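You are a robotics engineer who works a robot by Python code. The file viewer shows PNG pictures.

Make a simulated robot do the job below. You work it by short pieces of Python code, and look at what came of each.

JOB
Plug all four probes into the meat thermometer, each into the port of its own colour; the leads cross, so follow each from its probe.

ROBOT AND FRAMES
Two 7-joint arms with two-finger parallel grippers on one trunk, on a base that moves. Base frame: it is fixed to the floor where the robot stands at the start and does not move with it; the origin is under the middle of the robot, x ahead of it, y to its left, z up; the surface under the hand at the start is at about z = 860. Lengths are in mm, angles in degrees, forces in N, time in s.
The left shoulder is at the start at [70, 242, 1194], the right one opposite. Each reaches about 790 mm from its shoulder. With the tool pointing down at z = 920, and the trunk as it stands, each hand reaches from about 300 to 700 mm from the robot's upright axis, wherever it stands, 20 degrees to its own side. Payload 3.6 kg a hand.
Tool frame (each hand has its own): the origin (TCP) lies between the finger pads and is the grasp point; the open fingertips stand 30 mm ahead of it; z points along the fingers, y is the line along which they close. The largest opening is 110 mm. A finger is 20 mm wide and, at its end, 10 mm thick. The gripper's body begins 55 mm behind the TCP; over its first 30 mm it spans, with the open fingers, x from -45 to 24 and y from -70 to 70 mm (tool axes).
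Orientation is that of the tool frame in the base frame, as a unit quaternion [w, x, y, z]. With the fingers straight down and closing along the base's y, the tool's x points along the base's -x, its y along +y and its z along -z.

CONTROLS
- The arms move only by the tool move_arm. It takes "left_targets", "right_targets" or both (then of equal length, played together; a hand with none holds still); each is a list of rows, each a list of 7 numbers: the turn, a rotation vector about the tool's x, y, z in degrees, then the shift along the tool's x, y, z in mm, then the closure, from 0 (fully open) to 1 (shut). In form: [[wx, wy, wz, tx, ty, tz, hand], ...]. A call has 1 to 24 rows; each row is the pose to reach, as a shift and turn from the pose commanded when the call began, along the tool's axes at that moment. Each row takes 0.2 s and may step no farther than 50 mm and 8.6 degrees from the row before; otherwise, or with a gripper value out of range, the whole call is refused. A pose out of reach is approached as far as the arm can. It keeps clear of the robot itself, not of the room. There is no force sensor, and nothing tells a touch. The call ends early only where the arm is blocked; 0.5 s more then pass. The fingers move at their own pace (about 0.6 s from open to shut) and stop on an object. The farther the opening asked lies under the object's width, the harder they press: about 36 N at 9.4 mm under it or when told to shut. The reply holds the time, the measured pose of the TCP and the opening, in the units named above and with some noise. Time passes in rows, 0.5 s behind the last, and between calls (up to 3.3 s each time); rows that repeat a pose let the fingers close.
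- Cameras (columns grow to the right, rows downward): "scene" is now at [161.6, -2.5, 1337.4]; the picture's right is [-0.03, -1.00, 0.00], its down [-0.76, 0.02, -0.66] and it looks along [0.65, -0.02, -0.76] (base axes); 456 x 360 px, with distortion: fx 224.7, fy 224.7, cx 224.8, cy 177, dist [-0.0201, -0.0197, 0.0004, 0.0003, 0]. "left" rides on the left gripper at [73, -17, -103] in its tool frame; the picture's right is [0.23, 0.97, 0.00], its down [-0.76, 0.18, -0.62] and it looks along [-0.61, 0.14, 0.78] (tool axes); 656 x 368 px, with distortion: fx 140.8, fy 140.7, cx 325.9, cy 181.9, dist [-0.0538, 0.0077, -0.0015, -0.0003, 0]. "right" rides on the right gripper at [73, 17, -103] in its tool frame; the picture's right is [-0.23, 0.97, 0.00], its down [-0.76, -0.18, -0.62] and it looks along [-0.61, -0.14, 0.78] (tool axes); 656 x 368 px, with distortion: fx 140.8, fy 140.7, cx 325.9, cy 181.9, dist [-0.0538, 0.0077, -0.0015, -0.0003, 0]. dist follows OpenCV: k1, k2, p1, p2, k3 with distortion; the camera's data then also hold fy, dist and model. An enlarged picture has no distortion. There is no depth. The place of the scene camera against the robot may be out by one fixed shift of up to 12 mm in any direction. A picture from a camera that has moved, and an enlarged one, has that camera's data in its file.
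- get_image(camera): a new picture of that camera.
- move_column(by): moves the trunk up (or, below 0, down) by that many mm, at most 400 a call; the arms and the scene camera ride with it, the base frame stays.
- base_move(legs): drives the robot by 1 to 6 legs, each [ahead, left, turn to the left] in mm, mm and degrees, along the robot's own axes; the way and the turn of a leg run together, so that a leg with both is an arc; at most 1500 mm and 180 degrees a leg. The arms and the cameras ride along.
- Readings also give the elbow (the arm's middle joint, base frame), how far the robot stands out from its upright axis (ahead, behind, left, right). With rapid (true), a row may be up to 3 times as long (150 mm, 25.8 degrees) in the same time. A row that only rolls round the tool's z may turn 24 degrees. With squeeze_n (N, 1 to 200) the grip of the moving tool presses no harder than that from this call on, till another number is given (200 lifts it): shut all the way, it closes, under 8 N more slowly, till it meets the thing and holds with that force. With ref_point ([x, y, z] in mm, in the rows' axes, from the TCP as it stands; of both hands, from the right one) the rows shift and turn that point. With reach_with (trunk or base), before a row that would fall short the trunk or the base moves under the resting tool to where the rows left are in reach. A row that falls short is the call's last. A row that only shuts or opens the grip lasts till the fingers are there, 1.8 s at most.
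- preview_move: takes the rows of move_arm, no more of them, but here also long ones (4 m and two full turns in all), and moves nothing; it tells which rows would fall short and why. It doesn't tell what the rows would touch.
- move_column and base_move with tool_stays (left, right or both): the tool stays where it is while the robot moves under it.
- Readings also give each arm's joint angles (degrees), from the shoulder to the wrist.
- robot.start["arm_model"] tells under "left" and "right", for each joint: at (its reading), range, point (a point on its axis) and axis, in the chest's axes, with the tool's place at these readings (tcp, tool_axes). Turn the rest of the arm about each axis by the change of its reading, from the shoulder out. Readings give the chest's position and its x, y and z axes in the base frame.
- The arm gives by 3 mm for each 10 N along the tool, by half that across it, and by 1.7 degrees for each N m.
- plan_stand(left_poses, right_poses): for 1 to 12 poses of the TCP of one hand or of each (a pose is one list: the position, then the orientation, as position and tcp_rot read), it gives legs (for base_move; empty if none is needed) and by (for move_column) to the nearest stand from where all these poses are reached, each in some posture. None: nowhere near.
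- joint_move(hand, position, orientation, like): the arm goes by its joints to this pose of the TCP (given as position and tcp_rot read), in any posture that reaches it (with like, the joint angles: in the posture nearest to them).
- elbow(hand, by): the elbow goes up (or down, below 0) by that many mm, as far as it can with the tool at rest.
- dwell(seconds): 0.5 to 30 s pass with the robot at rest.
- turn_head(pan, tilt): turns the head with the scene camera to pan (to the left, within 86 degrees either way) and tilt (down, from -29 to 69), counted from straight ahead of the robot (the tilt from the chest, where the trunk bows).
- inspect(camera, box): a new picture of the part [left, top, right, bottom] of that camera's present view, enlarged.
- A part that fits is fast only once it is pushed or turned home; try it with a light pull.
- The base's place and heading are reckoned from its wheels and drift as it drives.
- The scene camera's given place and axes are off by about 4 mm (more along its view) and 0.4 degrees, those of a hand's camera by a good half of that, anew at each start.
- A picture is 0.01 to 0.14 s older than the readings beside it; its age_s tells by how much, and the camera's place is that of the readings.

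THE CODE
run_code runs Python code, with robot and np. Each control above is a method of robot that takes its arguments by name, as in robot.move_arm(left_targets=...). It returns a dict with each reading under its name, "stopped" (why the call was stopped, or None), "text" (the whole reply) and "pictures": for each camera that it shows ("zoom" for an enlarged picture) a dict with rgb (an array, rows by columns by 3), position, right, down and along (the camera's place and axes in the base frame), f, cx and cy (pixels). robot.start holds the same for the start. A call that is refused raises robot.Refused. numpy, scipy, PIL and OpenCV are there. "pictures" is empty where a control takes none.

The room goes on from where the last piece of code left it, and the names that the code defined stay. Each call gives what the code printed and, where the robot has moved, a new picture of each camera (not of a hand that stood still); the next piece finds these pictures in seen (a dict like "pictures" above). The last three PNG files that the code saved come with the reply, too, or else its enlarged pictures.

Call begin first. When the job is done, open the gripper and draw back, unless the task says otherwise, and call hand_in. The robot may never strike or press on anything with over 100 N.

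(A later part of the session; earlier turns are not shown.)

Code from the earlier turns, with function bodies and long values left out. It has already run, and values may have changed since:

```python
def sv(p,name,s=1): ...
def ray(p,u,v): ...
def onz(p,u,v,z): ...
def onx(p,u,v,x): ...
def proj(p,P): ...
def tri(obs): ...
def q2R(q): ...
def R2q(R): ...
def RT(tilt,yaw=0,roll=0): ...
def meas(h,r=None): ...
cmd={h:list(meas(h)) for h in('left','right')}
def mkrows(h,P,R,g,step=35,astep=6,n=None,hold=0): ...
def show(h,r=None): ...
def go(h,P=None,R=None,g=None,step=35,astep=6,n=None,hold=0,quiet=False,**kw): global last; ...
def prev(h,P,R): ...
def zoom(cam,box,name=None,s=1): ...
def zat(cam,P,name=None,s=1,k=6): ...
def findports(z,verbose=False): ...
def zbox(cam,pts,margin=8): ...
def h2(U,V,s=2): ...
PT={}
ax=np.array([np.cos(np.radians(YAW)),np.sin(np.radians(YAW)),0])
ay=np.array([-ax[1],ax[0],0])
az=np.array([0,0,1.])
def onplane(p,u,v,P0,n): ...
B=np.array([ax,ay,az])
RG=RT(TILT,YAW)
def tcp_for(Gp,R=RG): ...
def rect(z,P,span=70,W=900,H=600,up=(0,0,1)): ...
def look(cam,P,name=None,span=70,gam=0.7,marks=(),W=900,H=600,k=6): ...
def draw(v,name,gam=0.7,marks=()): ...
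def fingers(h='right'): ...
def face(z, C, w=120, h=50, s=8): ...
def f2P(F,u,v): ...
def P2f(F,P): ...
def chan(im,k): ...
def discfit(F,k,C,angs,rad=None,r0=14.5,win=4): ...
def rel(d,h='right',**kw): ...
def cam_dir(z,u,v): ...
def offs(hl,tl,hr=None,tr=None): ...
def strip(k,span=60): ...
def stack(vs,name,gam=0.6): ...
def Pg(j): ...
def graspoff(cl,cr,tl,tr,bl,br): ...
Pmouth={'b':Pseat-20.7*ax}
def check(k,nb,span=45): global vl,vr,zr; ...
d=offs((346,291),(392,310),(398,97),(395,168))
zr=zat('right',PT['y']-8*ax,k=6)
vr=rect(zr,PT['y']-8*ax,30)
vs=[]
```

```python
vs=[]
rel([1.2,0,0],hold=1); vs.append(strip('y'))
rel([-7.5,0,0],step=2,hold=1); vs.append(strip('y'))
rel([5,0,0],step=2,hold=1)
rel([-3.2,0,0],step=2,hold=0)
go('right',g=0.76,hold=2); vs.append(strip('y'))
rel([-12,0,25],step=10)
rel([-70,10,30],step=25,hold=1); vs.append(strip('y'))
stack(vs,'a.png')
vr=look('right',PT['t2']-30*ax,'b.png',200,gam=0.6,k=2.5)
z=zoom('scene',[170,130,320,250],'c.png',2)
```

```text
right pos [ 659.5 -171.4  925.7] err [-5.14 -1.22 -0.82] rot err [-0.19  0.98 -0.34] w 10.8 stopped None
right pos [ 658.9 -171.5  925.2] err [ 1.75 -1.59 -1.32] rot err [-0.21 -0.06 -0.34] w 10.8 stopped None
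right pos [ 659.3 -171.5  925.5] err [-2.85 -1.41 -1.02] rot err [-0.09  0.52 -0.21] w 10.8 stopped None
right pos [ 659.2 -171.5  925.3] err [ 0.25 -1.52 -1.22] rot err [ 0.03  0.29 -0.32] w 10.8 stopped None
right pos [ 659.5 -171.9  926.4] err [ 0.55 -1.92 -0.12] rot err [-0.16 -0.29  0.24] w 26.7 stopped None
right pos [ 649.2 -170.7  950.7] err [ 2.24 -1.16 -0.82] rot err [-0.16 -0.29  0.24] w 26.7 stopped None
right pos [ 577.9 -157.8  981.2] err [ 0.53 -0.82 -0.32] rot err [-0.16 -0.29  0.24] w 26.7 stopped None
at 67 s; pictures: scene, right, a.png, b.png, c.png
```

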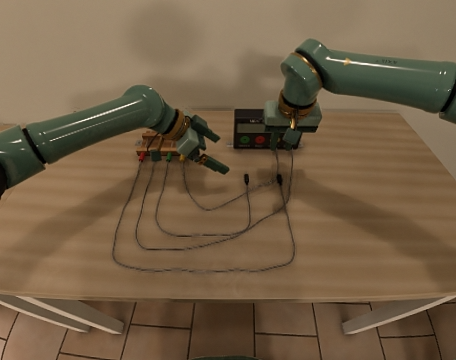

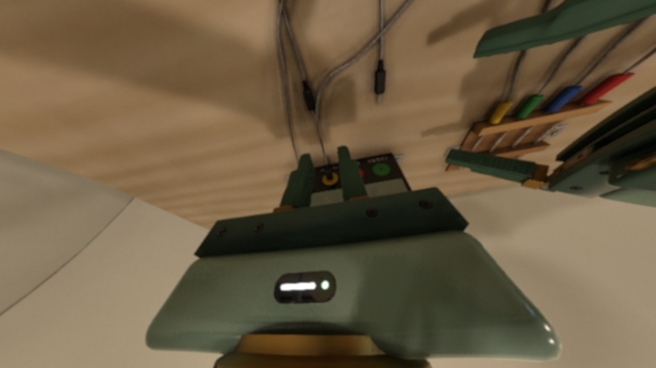

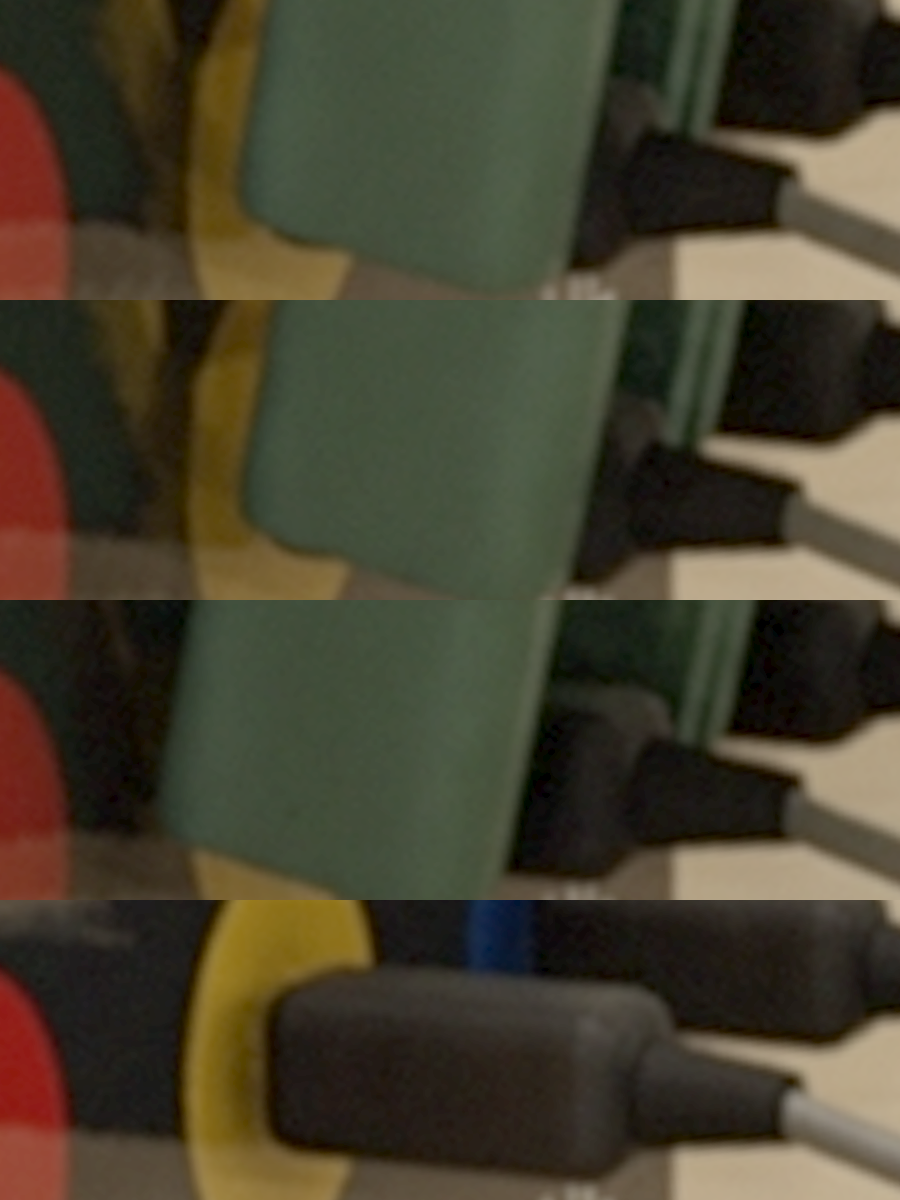

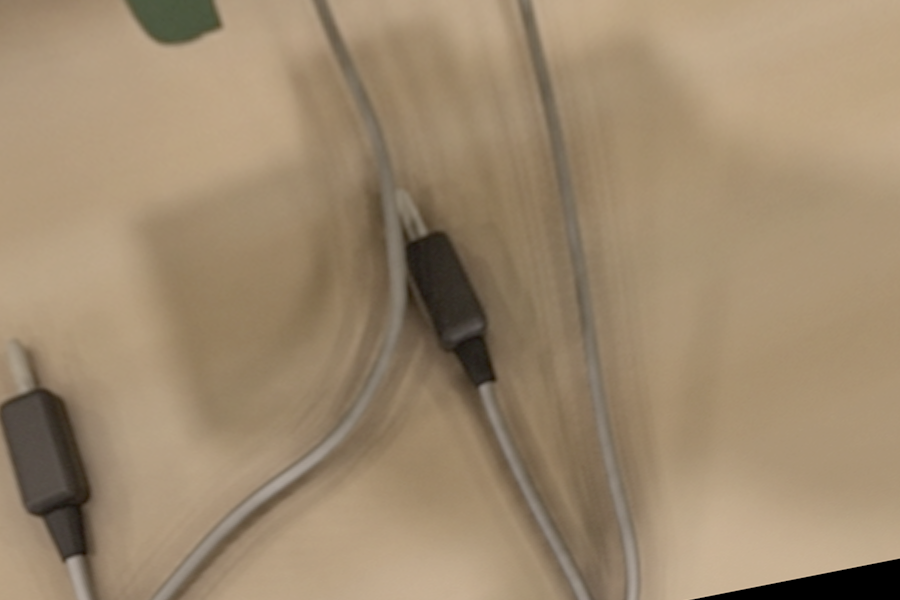

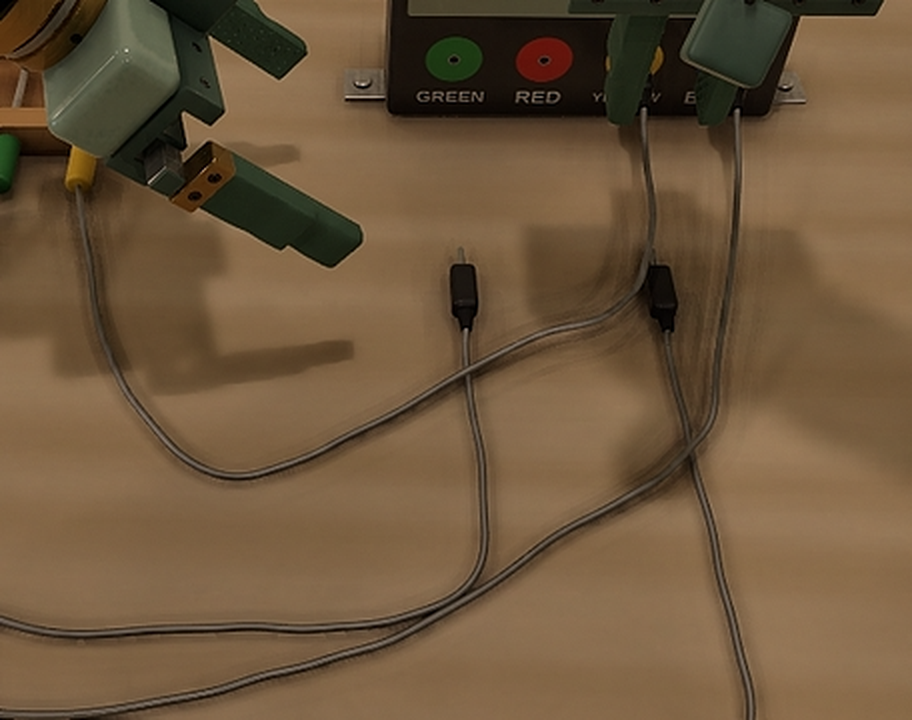

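```python
go('left',[520,30,950],RT(45,-80),hold=1)
go('right',[535,-172,935],RG,g=0.8,step=20,hold=2)
G=PT['t2']-35*ax
vl=look('left',G+[0,0,5],'a.png',170,k=5)
vr=look('right',G,'b.png',150,k=3)
```

```text
left pos [517.9  30.3 948. ] err [-2.1  0.3 -2. ] rot err [0.2  0.07 0.08] w 109.9 stopped None
right pos [ 535.4 -172.5  936.7] err [ 0.4 -0.5  1.7] rot err [-0.16 -0.29  0.24] w 21.8 stopped None
at 70 s; pictures: scene, right, left, a.png, b.png
```

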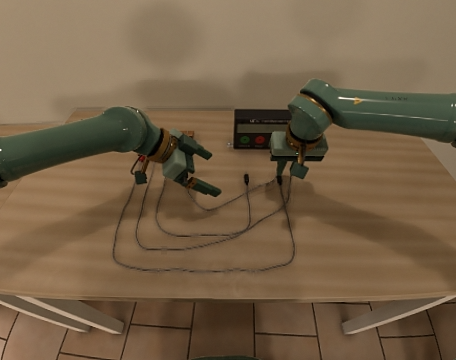

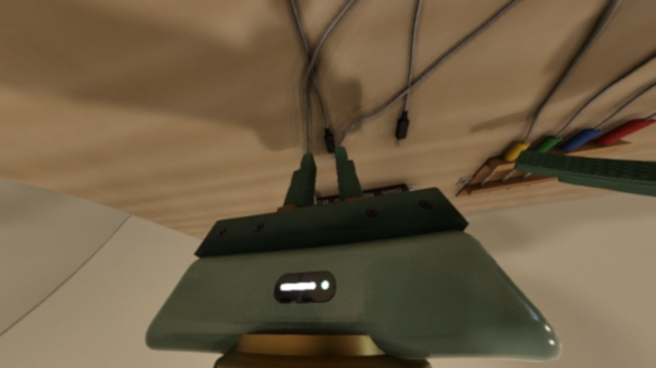

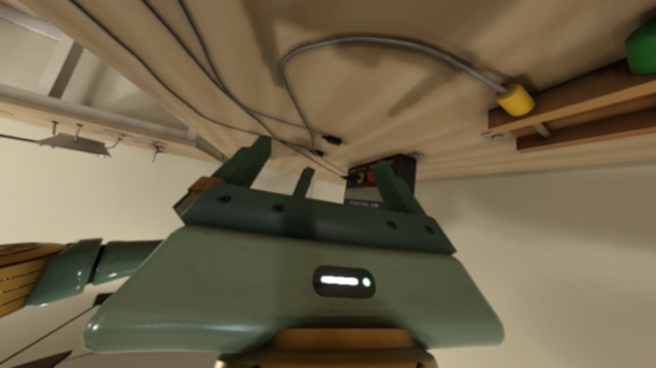

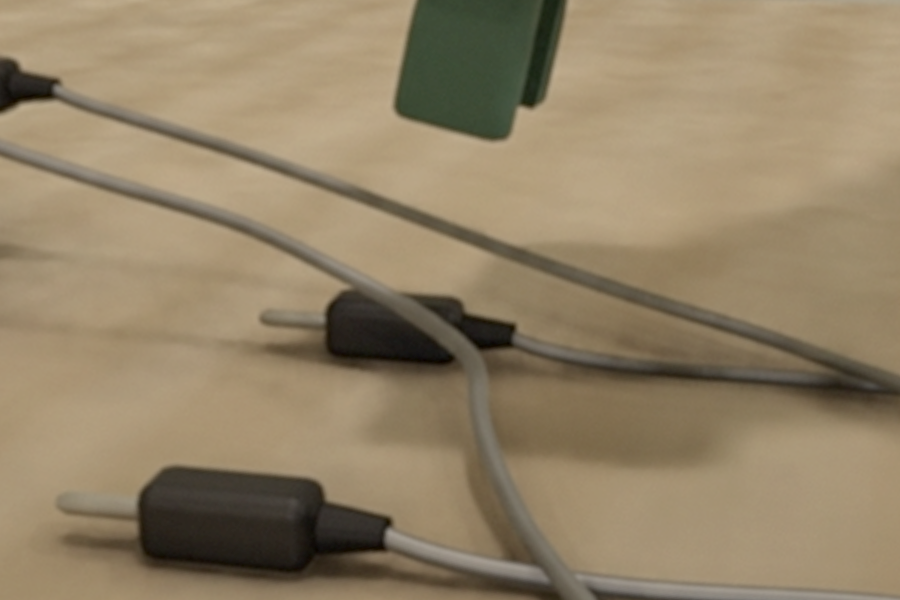

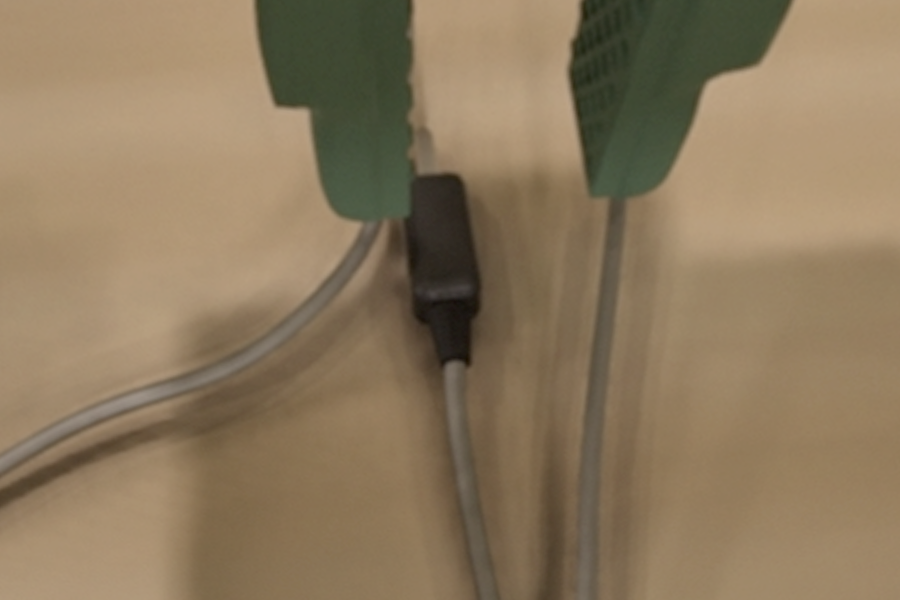

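```python
t,e=tri([(vl,262,318),(vr,421,132)]); b,e2=tri([(vl,515,335),(vr,456,364)]); c,e3=tri([(vl,536,106),(vr,592,196)])
print(t,e,b,e2,c,e3,'yaw',np.degrees(np.arctan2((t-b)[1],(t-b)[0])),np.linalg.norm(t-b))
t_r,b_r,c_r=t,b,c
def curve(pa,A,pb,Bp):
    Bp=np.array(Bp,float); dense=np.vstack([np.linspace(Bp[i],Bp[i+1],30) for i in range(len(Bp)-1)])
    out=[]
    for a in A:
        rs=[tri([(pa,*a),(pb,*q)]) for q in dense]; i=int(np.argmin([abs(r[1][0]-e[0]*0) for r in rs])); out.append(rs[i][0])
    return np.array(out)
yl=[(0,148),(120,187),(240,222),(330,265),(400,305),(450,338),(475,368),(482,420),(500,480),(540,548)]
Y=curve(vr,[(374,222),(352,262),(315,305),(270,345),(215,374),(150,393)],vl,yl)
bl=[(57,91),(250,154),(450,228),(650,302),(800,347),(899,382)]
Bl=curve(vr,[(617,210),(608,300),(597,400),(590,500),(586,590)],vl,bl)
Rd=np.array([onz(vr,u,v,t[2]-2) for u,v in[(457,420),(466,490),(487,590)]])
u=(t-b); u[2]=0; u/=np.linalg.norm(u); w=np.array([-u[1],u[0],0]); Bq=np.array([u,w,az])
for nme,X in(('yellow',Y),('blue',Bl),('red',Rd)): print(nme); print((X-t)@Bq.T)
```

```text
[ 581.4  -168.53  863.16] [0.36, 0.36] [ 531.54 -167.13  863.35] [0.4, 0.4] [ 531.04 -185.07  903.77] [0.67, 0.67] yaw -1.6136741143870876 49.882631092417476
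yellow
[[-26.6   10.64   9.91]
 [-33.08  14.9    8.41]
 [-40.    21.43   7.37]
 [-45.87  28.94   6.59]
 [-50.14  37.51   6.84]
 [-52.87  47.12   7.97]]
blue
[[-31.03 -28.86  12.2 ]
 [-46.06 -24.66   8.95]
 [-61.14 -20.17   5.68]
 [-75.85 -16.53   2.51]
 [-88.79 -13.65   0.39]]
red
[[-58.33   0.98  -2.  ]
 [-70.32   1.17  -2.  ]
 [-86.17   0.24  -2.  ]]
at 70 s; pictures: none, as the robot has not moved
```

```python
d=np.array([-38.5,-13.45,-4.2])-B@(c_r-t_r); print(d)
Pg2=cmd['right'][0]+d@B; print(Pg2, Pg(2))
go('right',Pg2-24*ax+1.5*ay+[0,0,25],RG,g=1-14/110,step=10,hold=1)
go('right',Pg2-24*ax+1.5*ay+[0,0,8],RG,step=5,hold=1)
vl=look('left',G+[0,0,5],'a.png',140,k=6)
vr=look('right',G-15*ax,'b.png',110,k=4)
```

```text
[ 11.23   4.92 -44.81]
[ 546.4  -167.49  890.19] [ 545.23 -166.71  893.84]
right pos [ 523.8 -164.8  916.1] err [1.33 0.32 0.91] rot err [-0.15 -0.17  0.24] w 13.6 stopped None
right pos [ 523.  -165.4  898.5] err [ 0.53 -0.28  0.31] rot err [-0.15 -0.17  0.24] w 13.6 stopped None
at 72 s; pictures: scene, right, a.png, b.png
```

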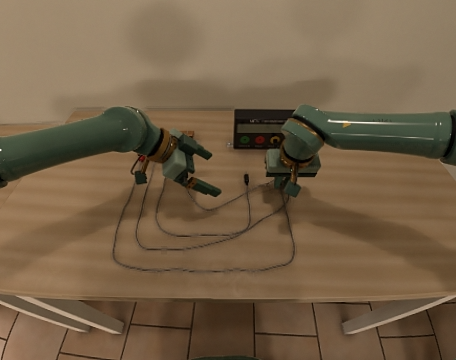

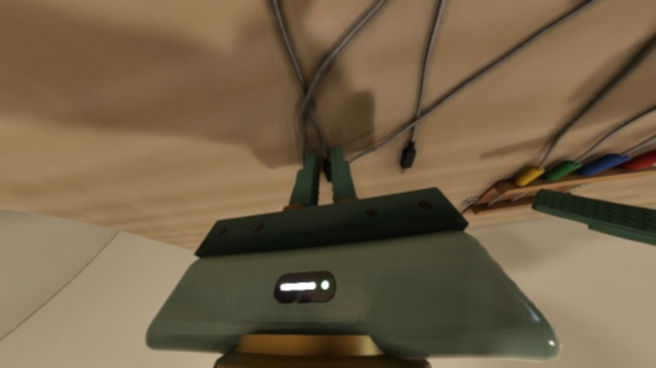

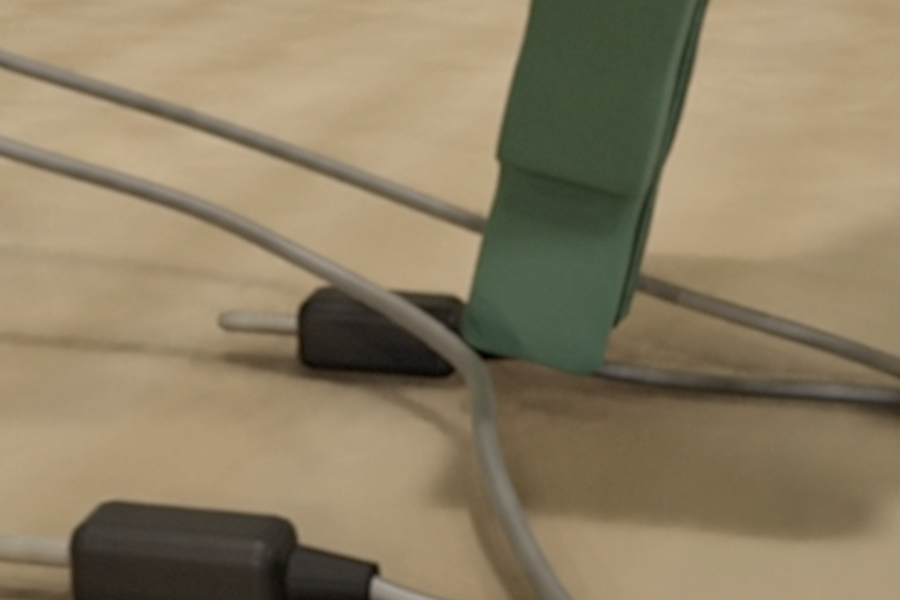

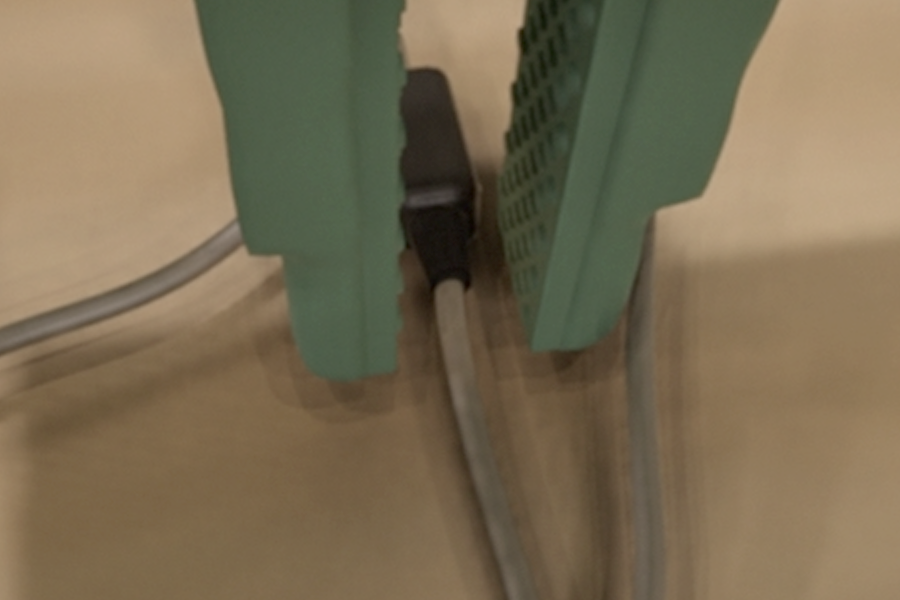

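```python
Pg2[2]=893.2
go('right',Pg2-24*ax+1.0*ay+[0,0,0.8],RG,step=3)
go('right',Pg2-22*ax+0.3*ay+[0,0,0.6],RG,g=1-19/110,hold=1)
go('right',Pg2-12*ax+[0,0,0.4],RG,step=3,hold=1)
v0=look('left',G+[0,0,5],None,140,H=400)
vr0=look('right',G,None,110,H=400)
go('right',Pg2,RG,step=3,hold=1)
vl=look('left',G+[0,0,5],None,140,H=400)
vr=look('right',G,None,110,H=400)
stack([v0,vl],'a.png'); stack([vr0,vr],'b.png')
```

```text
right pos [ 524.3 -166.7  893.7] err [ 1.85 -1.09 -0.3 ] rot err [-0.15 -0.17  0.24] w 13.6 stopped None
right pos [ 524.2 -166.2  892.5] err [-0.23  0.19 -1.3 ] rot err [-0.15 -0.17  0.24] w 18.8 stopped None
right pos [ 535.7 -166.6  894.6] err [1.29 0.45 1.  ] rot err [-0.15 -0.17  0.24] w 18.8 stopped None
right pos [ 547.2 -168.1  891.3] err [ 0.8  -0.61 -1.9 ] rot err [ 0.08 -0.06  0.26] w 18.8 stopped None
at 75 s; pictures: scene, right, a.png, b.png
```

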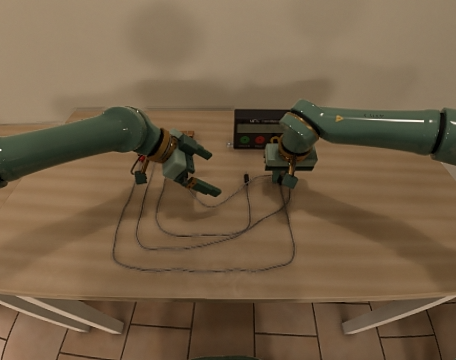

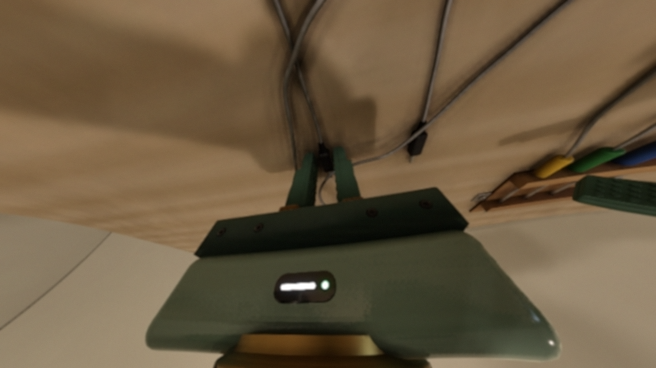

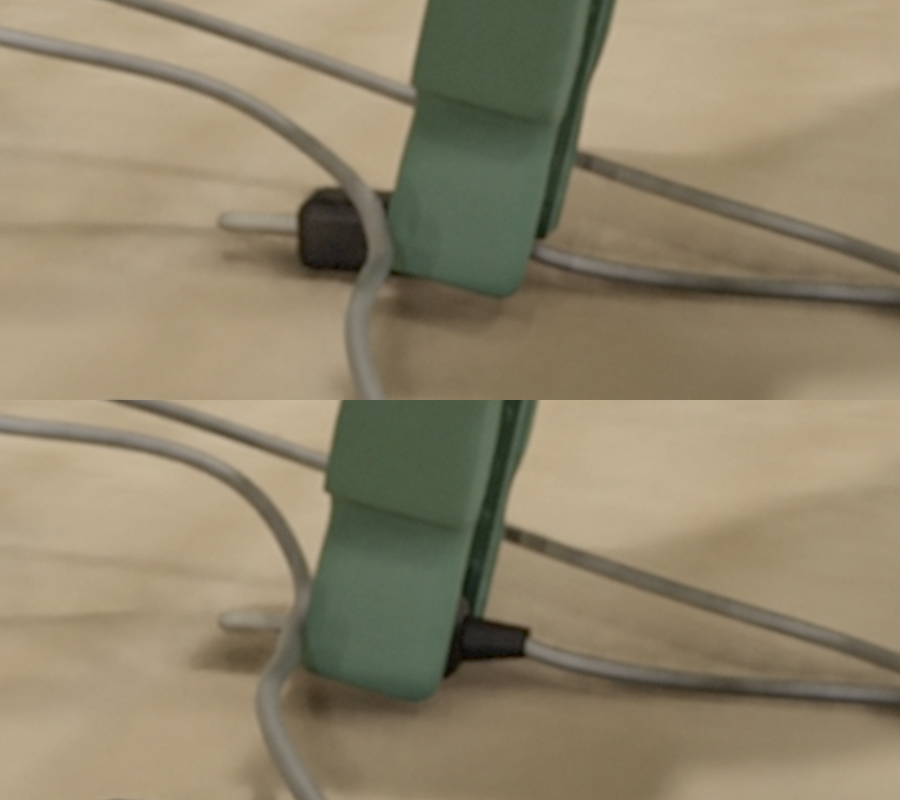

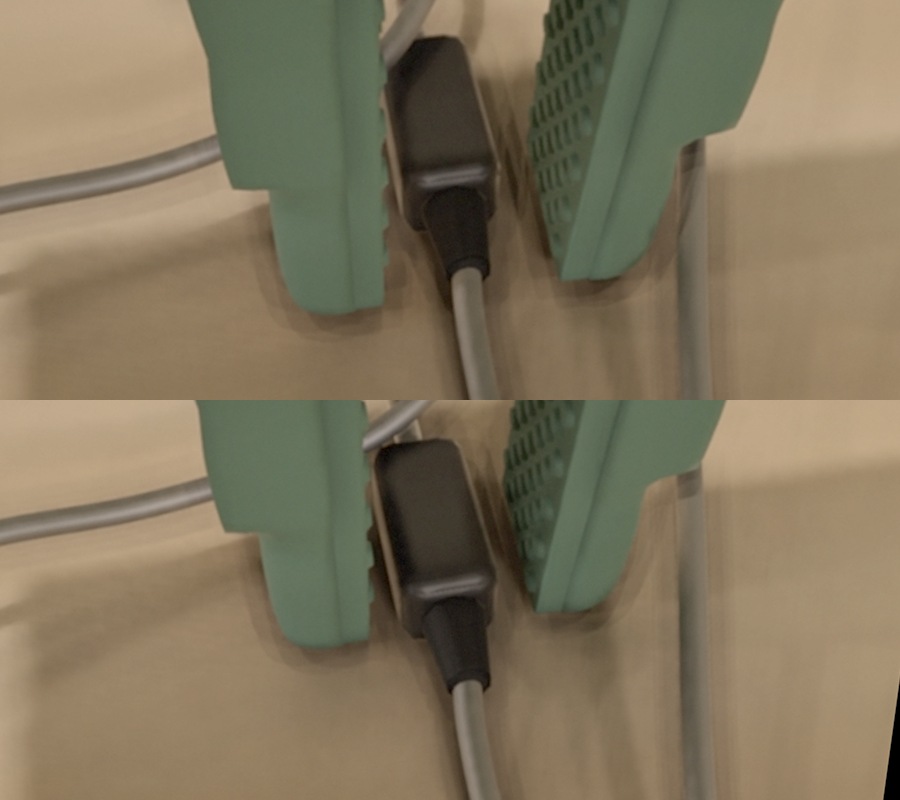

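```python
rel([0.5,0,0],hold=0)
go('right',g=1.0,hold=3,squeeze_n=60)
v0=look('left',G+[0,0,5],None,140,H=400); vr0=look('right',G,None,110,H=400)
Pgrasp2=cmd['right'][0].copy()
rel([-3,0,2.5],step=3)
rel([-30,-1,1],step=6,hold=1)
vl=look('left',G+[0,0,5],None,140,H=400)
vr=look('right',G,None,110,H=400)
stack([v0,vl],'a.png'); stack([vr0,vr],'b.png')
z=zoom('scene',[200,130,320,225],'c.png',2)
```

```text
right pos [ 547.5 -168.1  891.6] err [ 0.6  -0.59 -1.6 ] rot err [ 0.08 -0.06  0.26] w 18.8 stopped None
right pos [ 547.6 -168.   891.4] err [ 0.7  -0.49 -1.8 ] rot err [ 0.08 -0.06  0.26] w 10.9 stopped None
right pos [ 545.5 -165.5  895.6] err [ 1.6  1.9 -0.1] rot err [ 0.08 -0.06  0.26] w 10.9 stopped None
right pos [ 515.  -168.5  895.1] err [ 1.11 -1.2  -1.6 ] rot err [-0.03 -0.06  0.14] w 10.9 stopped None
at 79 s; pictures: scene, right, a.png, b.png, c.png
```

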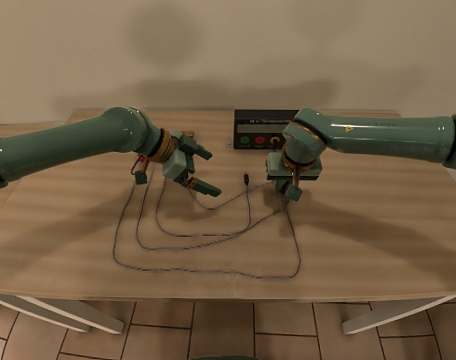

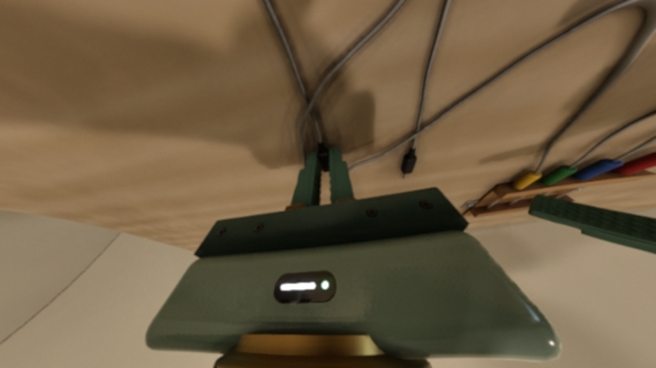

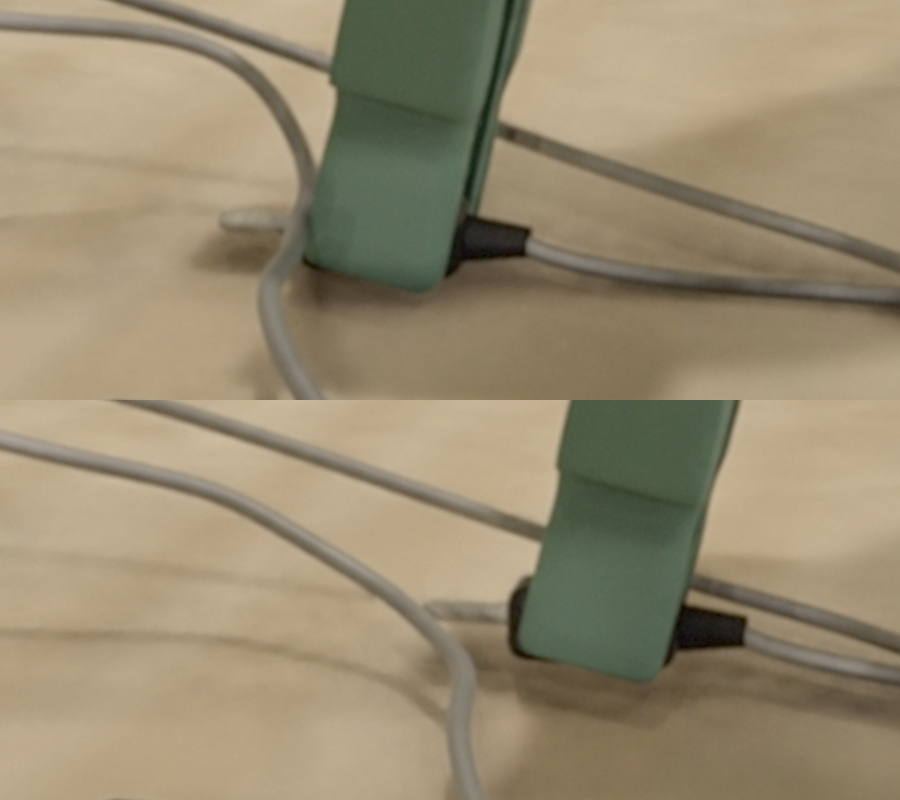

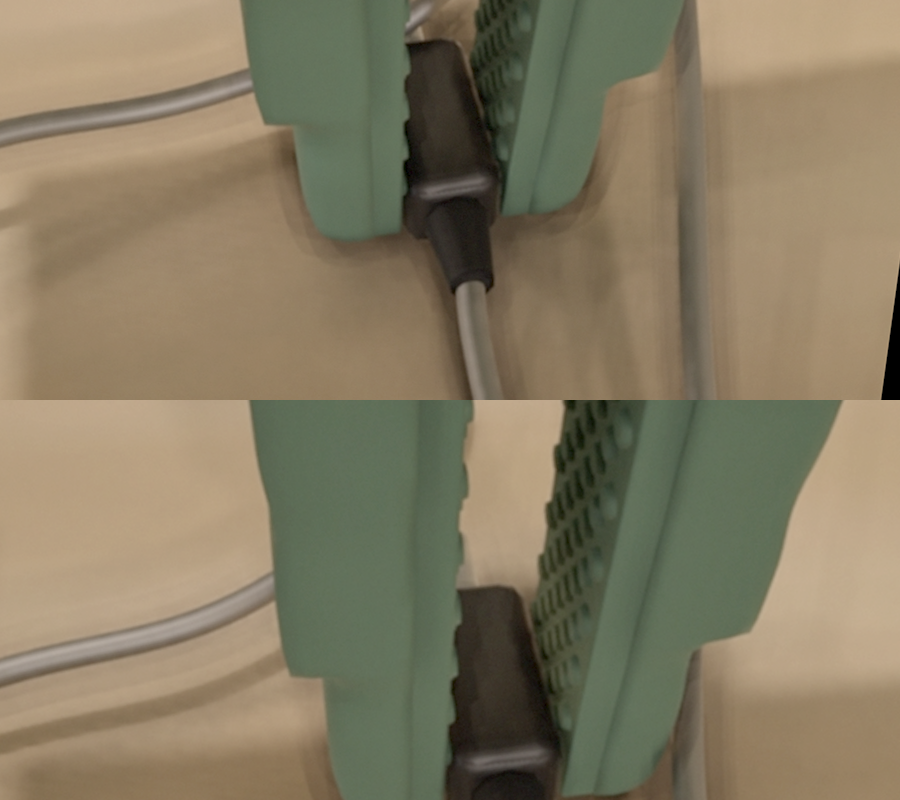

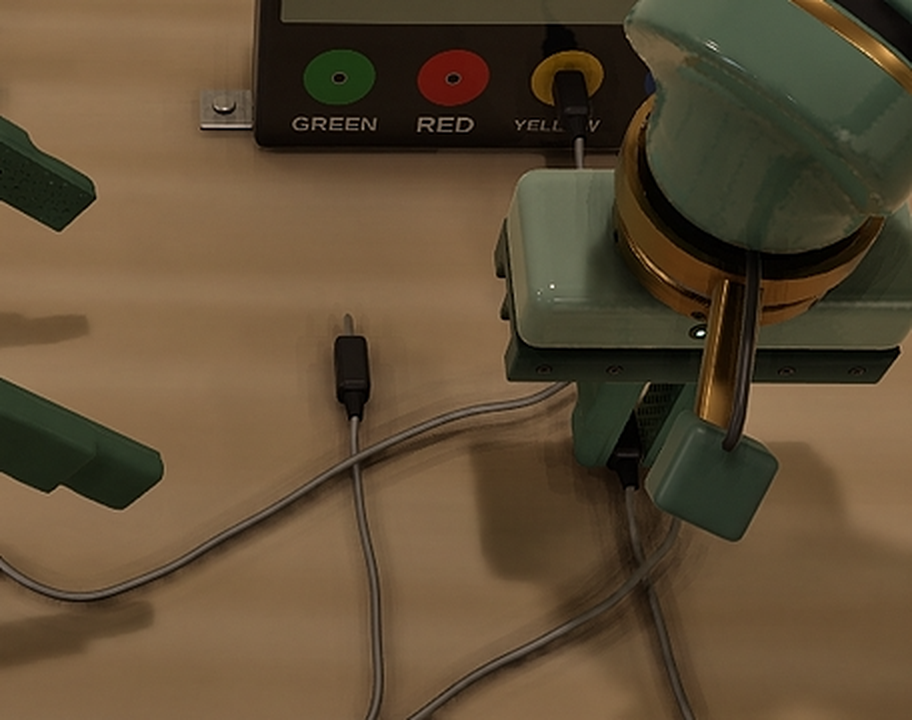

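```python
Pmouth['r']=Pmouth['y']+45.9*ay+np.array([0,0,0.7])-1.0*ax
rel([0,0,22],step=8)
go('right',[555,-135,932],RG,step=10)
go('right',Pmouth['r']-25*ax,RG,step=12)
go('left',[580,55,955],RT(45,-80),hold=1)
go('right',Pmouth['r']-7*ax,RG,step=6,hold=2)
check('r','g')
```

```text
right pos [ 514.5 -167.4  917.6] err [ 0.61 -0.1  -1.1 ] rot err [ 0.07 -0.18  0.26] w 10.9 stopped None
right pos [ 555.7 -134.5  932.3] err [0.7 0.5 0.3] rot err [-0.03 -0.06  0.14] w 10.9 stopped None
right pos [ 618.6 -122.   927.7] err [-0.56  0.59  0.48] rot err [ 0.08 -0.06  0.26] w 10.9 stopped None
left pos [577.7  54.8 952.2] err [-2.3 -0.2 -2.8] rot err [ 0.16  0.18 -0.05] w 109.9 stopped None
right pos [ 638.9 -120.8  926.9] err [ 1.75  2.44 -0.32] rot err [-0.03 -0.06  0.14] w 10.9 stopped None
at 86 s; pictures: scene, right, left, a.png, b.png
```

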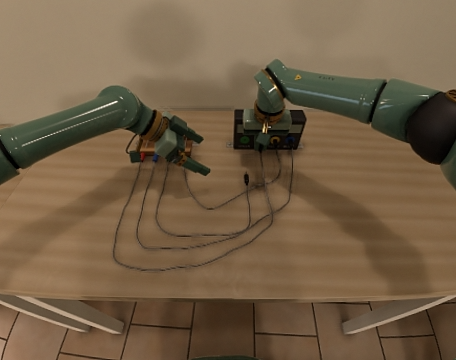

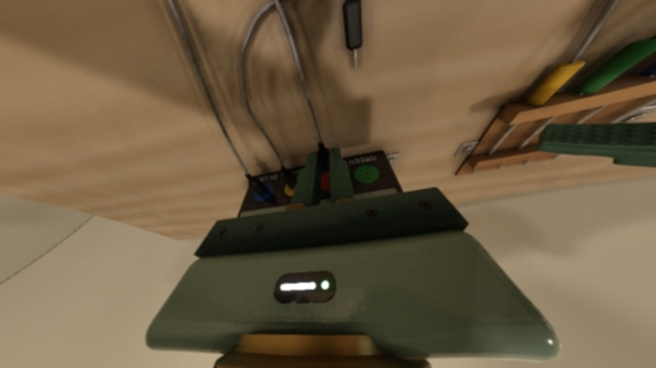

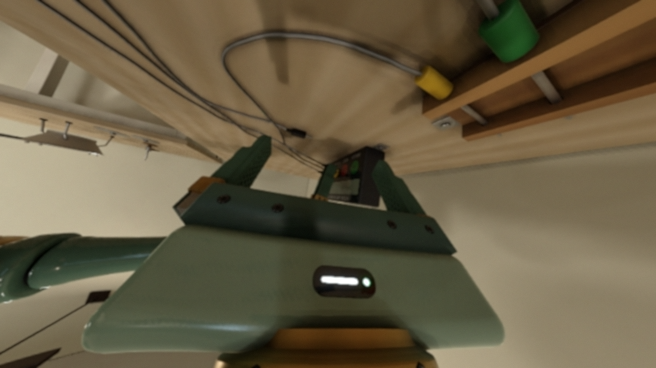

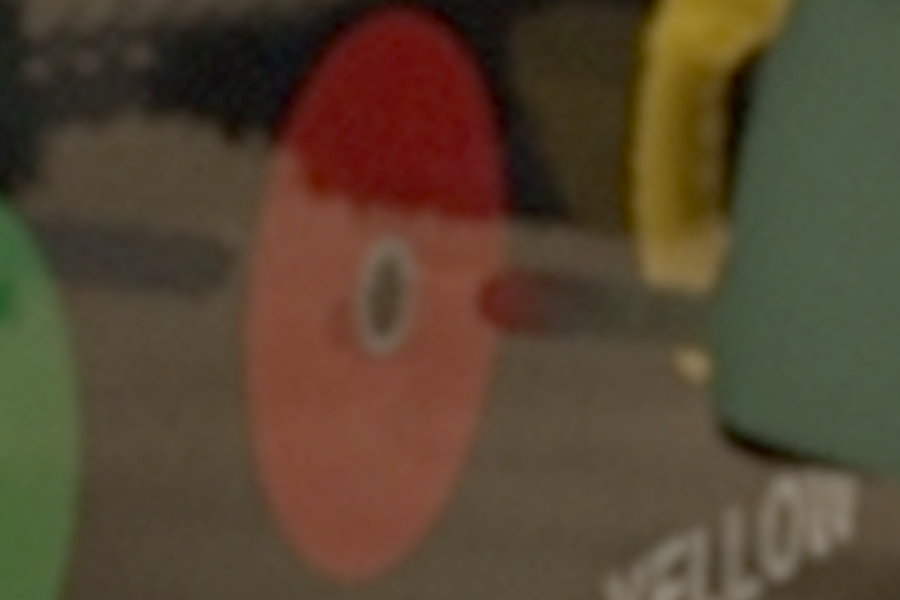

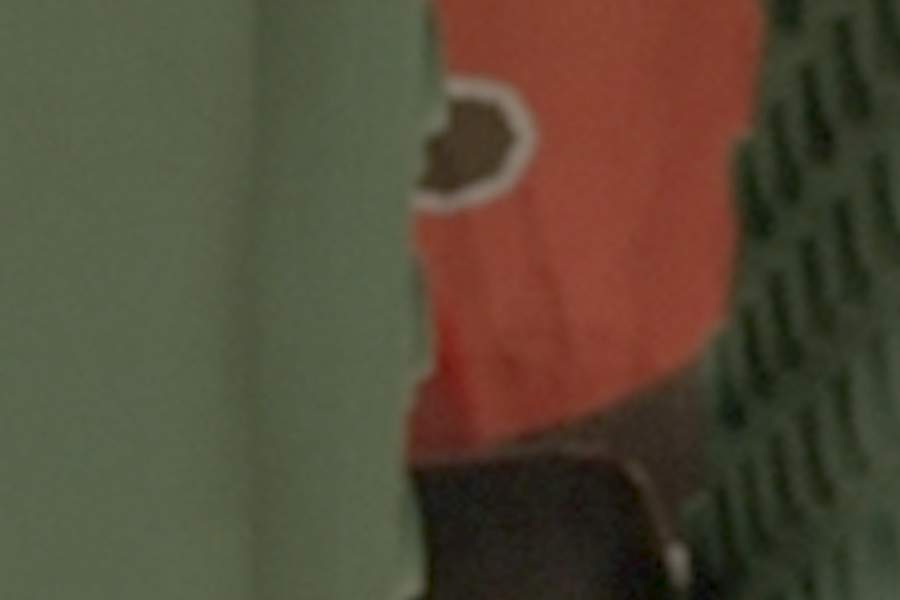

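```python
d=offs((384,296),(509,303),(448,144),(408,287))
rel([d[0]-3.5,d[1],d[2]],step=2,hold=2)
check('r','g')
```

```text
hole - tipcentre [ 8.22 -2.57 -1.03] [0.73, 0.73] [0.75, 0.75]
right pos [ 642.7 -125.2  927.6] err [0.93 0.79 1.41] rot err [ 0.08 -0.06  0.26] w 10.9 stopped None
at 87 s; pictures: scene, right, a.png, b.png
```

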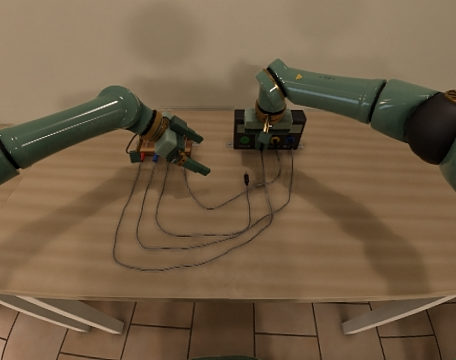

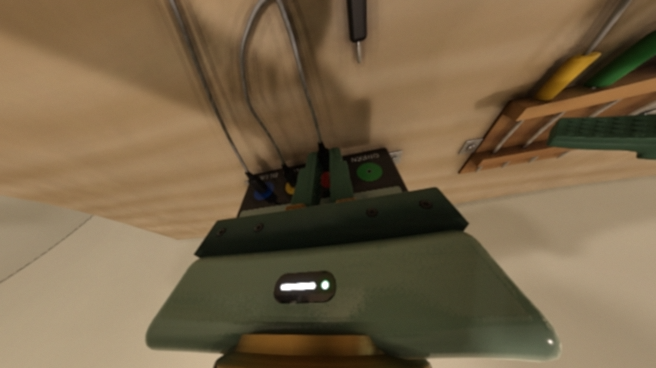

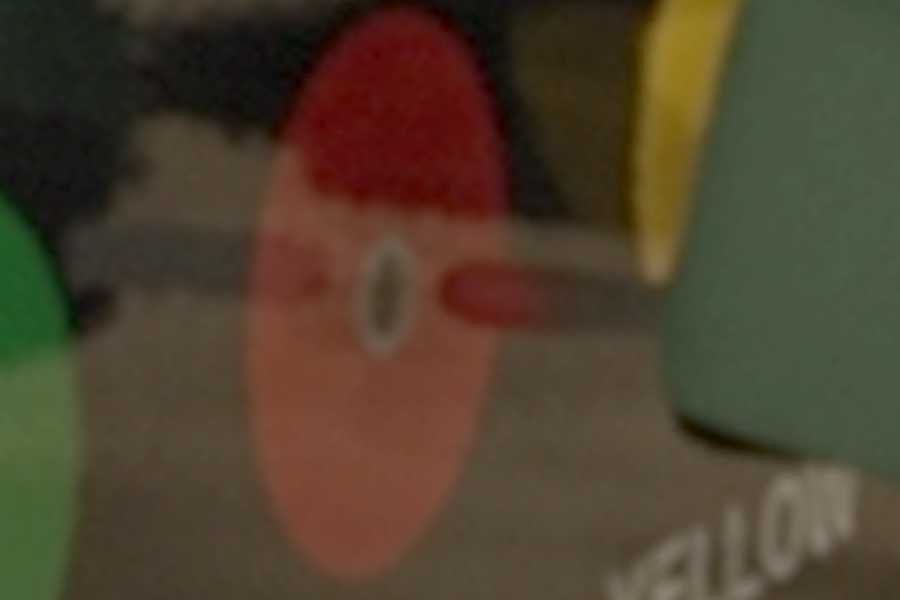

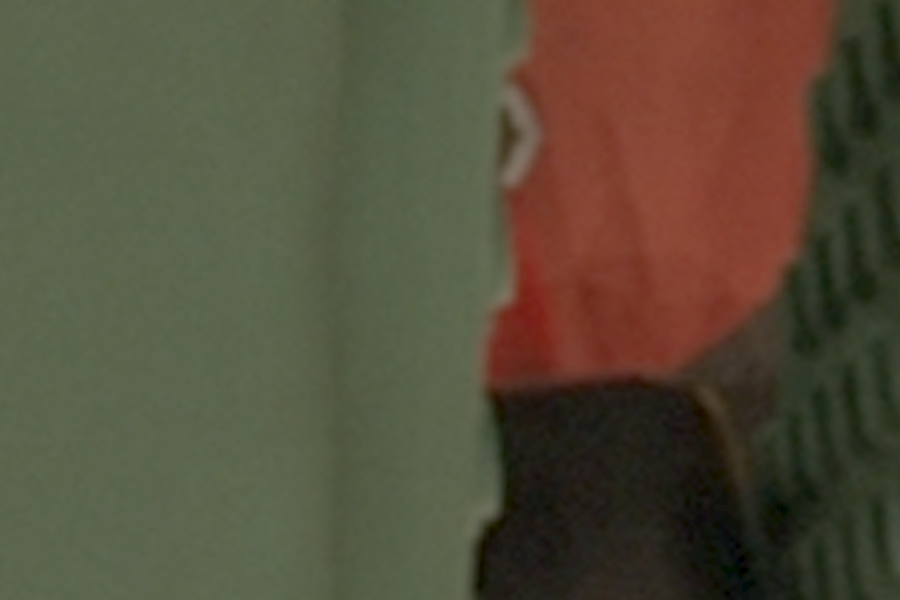

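```python
d=offs((384,296),(471,292),(454,137),(487,213))
rel([1.6,d[1]*0.8,d[2]*0.8],step=2,hold=2)
check('r','g')
```

```text
hole - tipcentre [ 4.63  0.51 -0.57] [0.81, 0.81] [0.8, 0.8]
right pos [ 644.9 -126.   925.8] err [ 1.51 -0.36  0.06] rot err [ 0.08 -0.06  0.26] w 10.9 stopped None
at 87 s; pictures: scene, a.png, b.png
```

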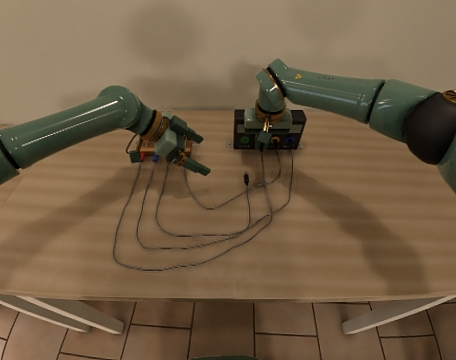

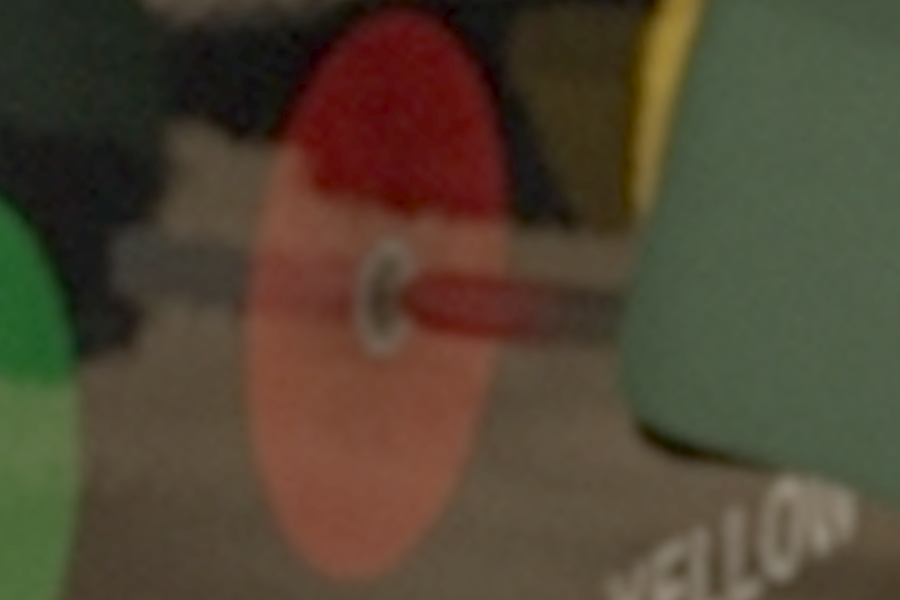

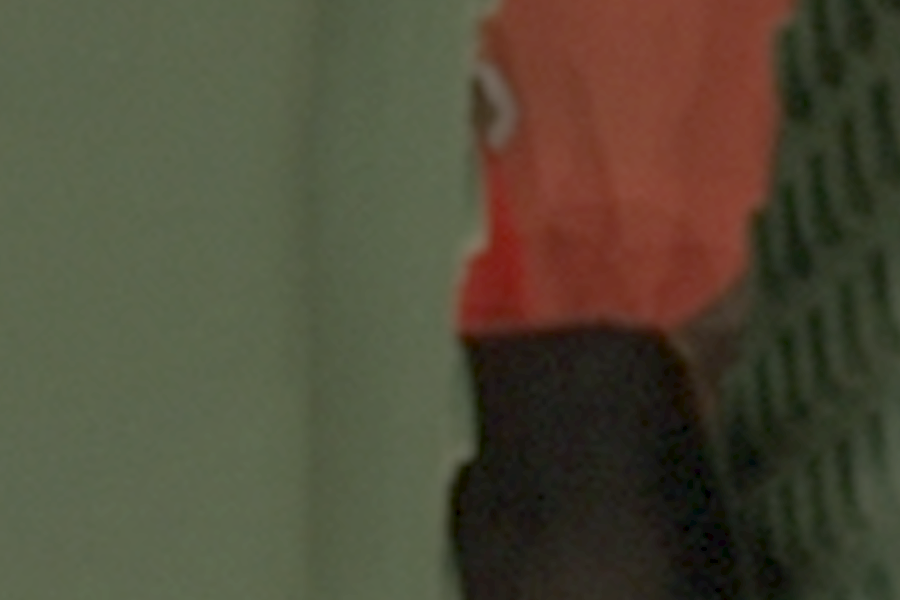

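```python
d=offs((384,296),(429,303),(429,112),(457,157))
rel([0.8,d[1]*0.9,d[2]*0.8],hold=1)
Pmouth['r']=cmd['right'][0].copy()
vs=[strip('r')]
for dd in (3.5,4):
    rel([dd,0,0],step=1.4,hold=1); vs.append(strip('r'))
stack(vs,'a.png')
zr=zat('right',PT['r']-8*ax,k=6); vr=rect(zr,PT['r']-8*ax,30); draw(vr,'b.png',0.55)
```

```text
hole - tipcentre [2.16 0.68 0.27] [1.3, 1.3] [1.32, 1.32]
right pos [ 645.8 -126.6  926.6] err [ 1.59 -1.55  0.65] rot err [ 0.08 -0.06  0.26] w 10.9 stopped None
right pos [ 649.5 -124.8  927.2] err [1.79 0.38 1.25] rot err [0.08 0.05 0.26] w 10.9 stopped None
right pos [ 651.9 -125.7  926.6] err [ 0.2  -0.37  0.65] rot err [-0.03 -0.06  0.14] w 10.9 stopped None
at 90 s; pictures: scene, right, a.png, b.png
```

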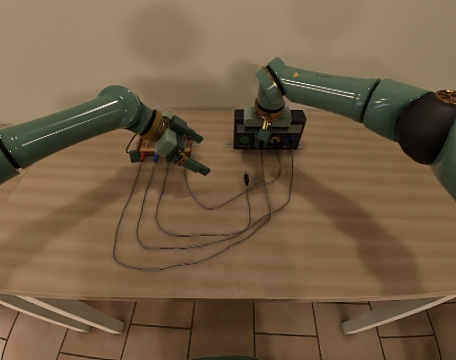

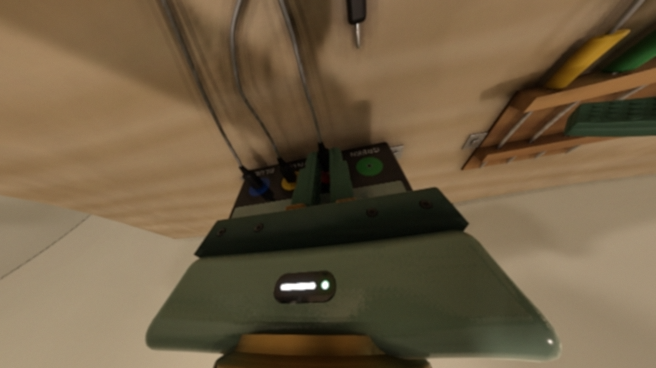

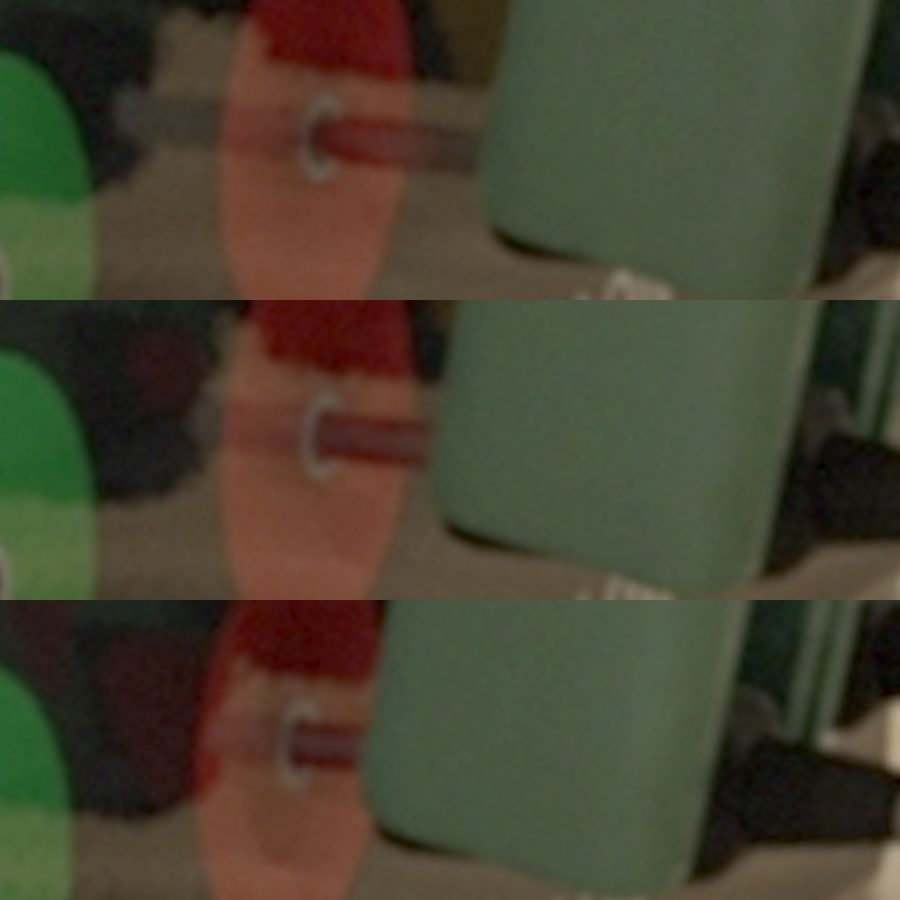

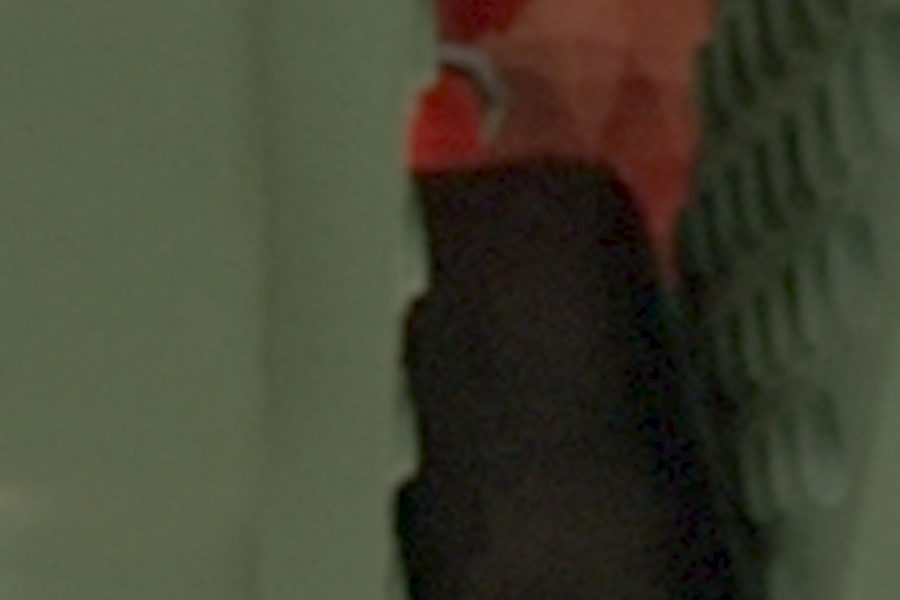

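```python
vs=[]
for dd in (8,2.5,1.5,1.5):
    rel([dd,0,0],step=1.4,hold=1); vs.append(strip('r'))
stack(vs,'a.png')
```

```text
right pos [ 658.8 -126.1  926.9] err [-0.9  -0.48  0.95] rot err [-0.02  0.41  0.14] w 10.9 stopped None
right pos [ 660.2 -125.8  925.8] err [-2.   -0.09 -0.15] rot err [-0.01  0.52  0.14] w 10.9 stopped None
right pos [ 660.3 -125.8  925.9] err [-3.4  -0.03 -0.05] rot err [-0.11  0.64  0.01] w 10.9 stopped None
right pos [ 660.4 -125.8  925.9] err [-4.79  0.02 -0.05] rot err [-0.11  0.75  0.01] w 10.9 stopped None
at 94 s; pictures: scene, right, a.png
```

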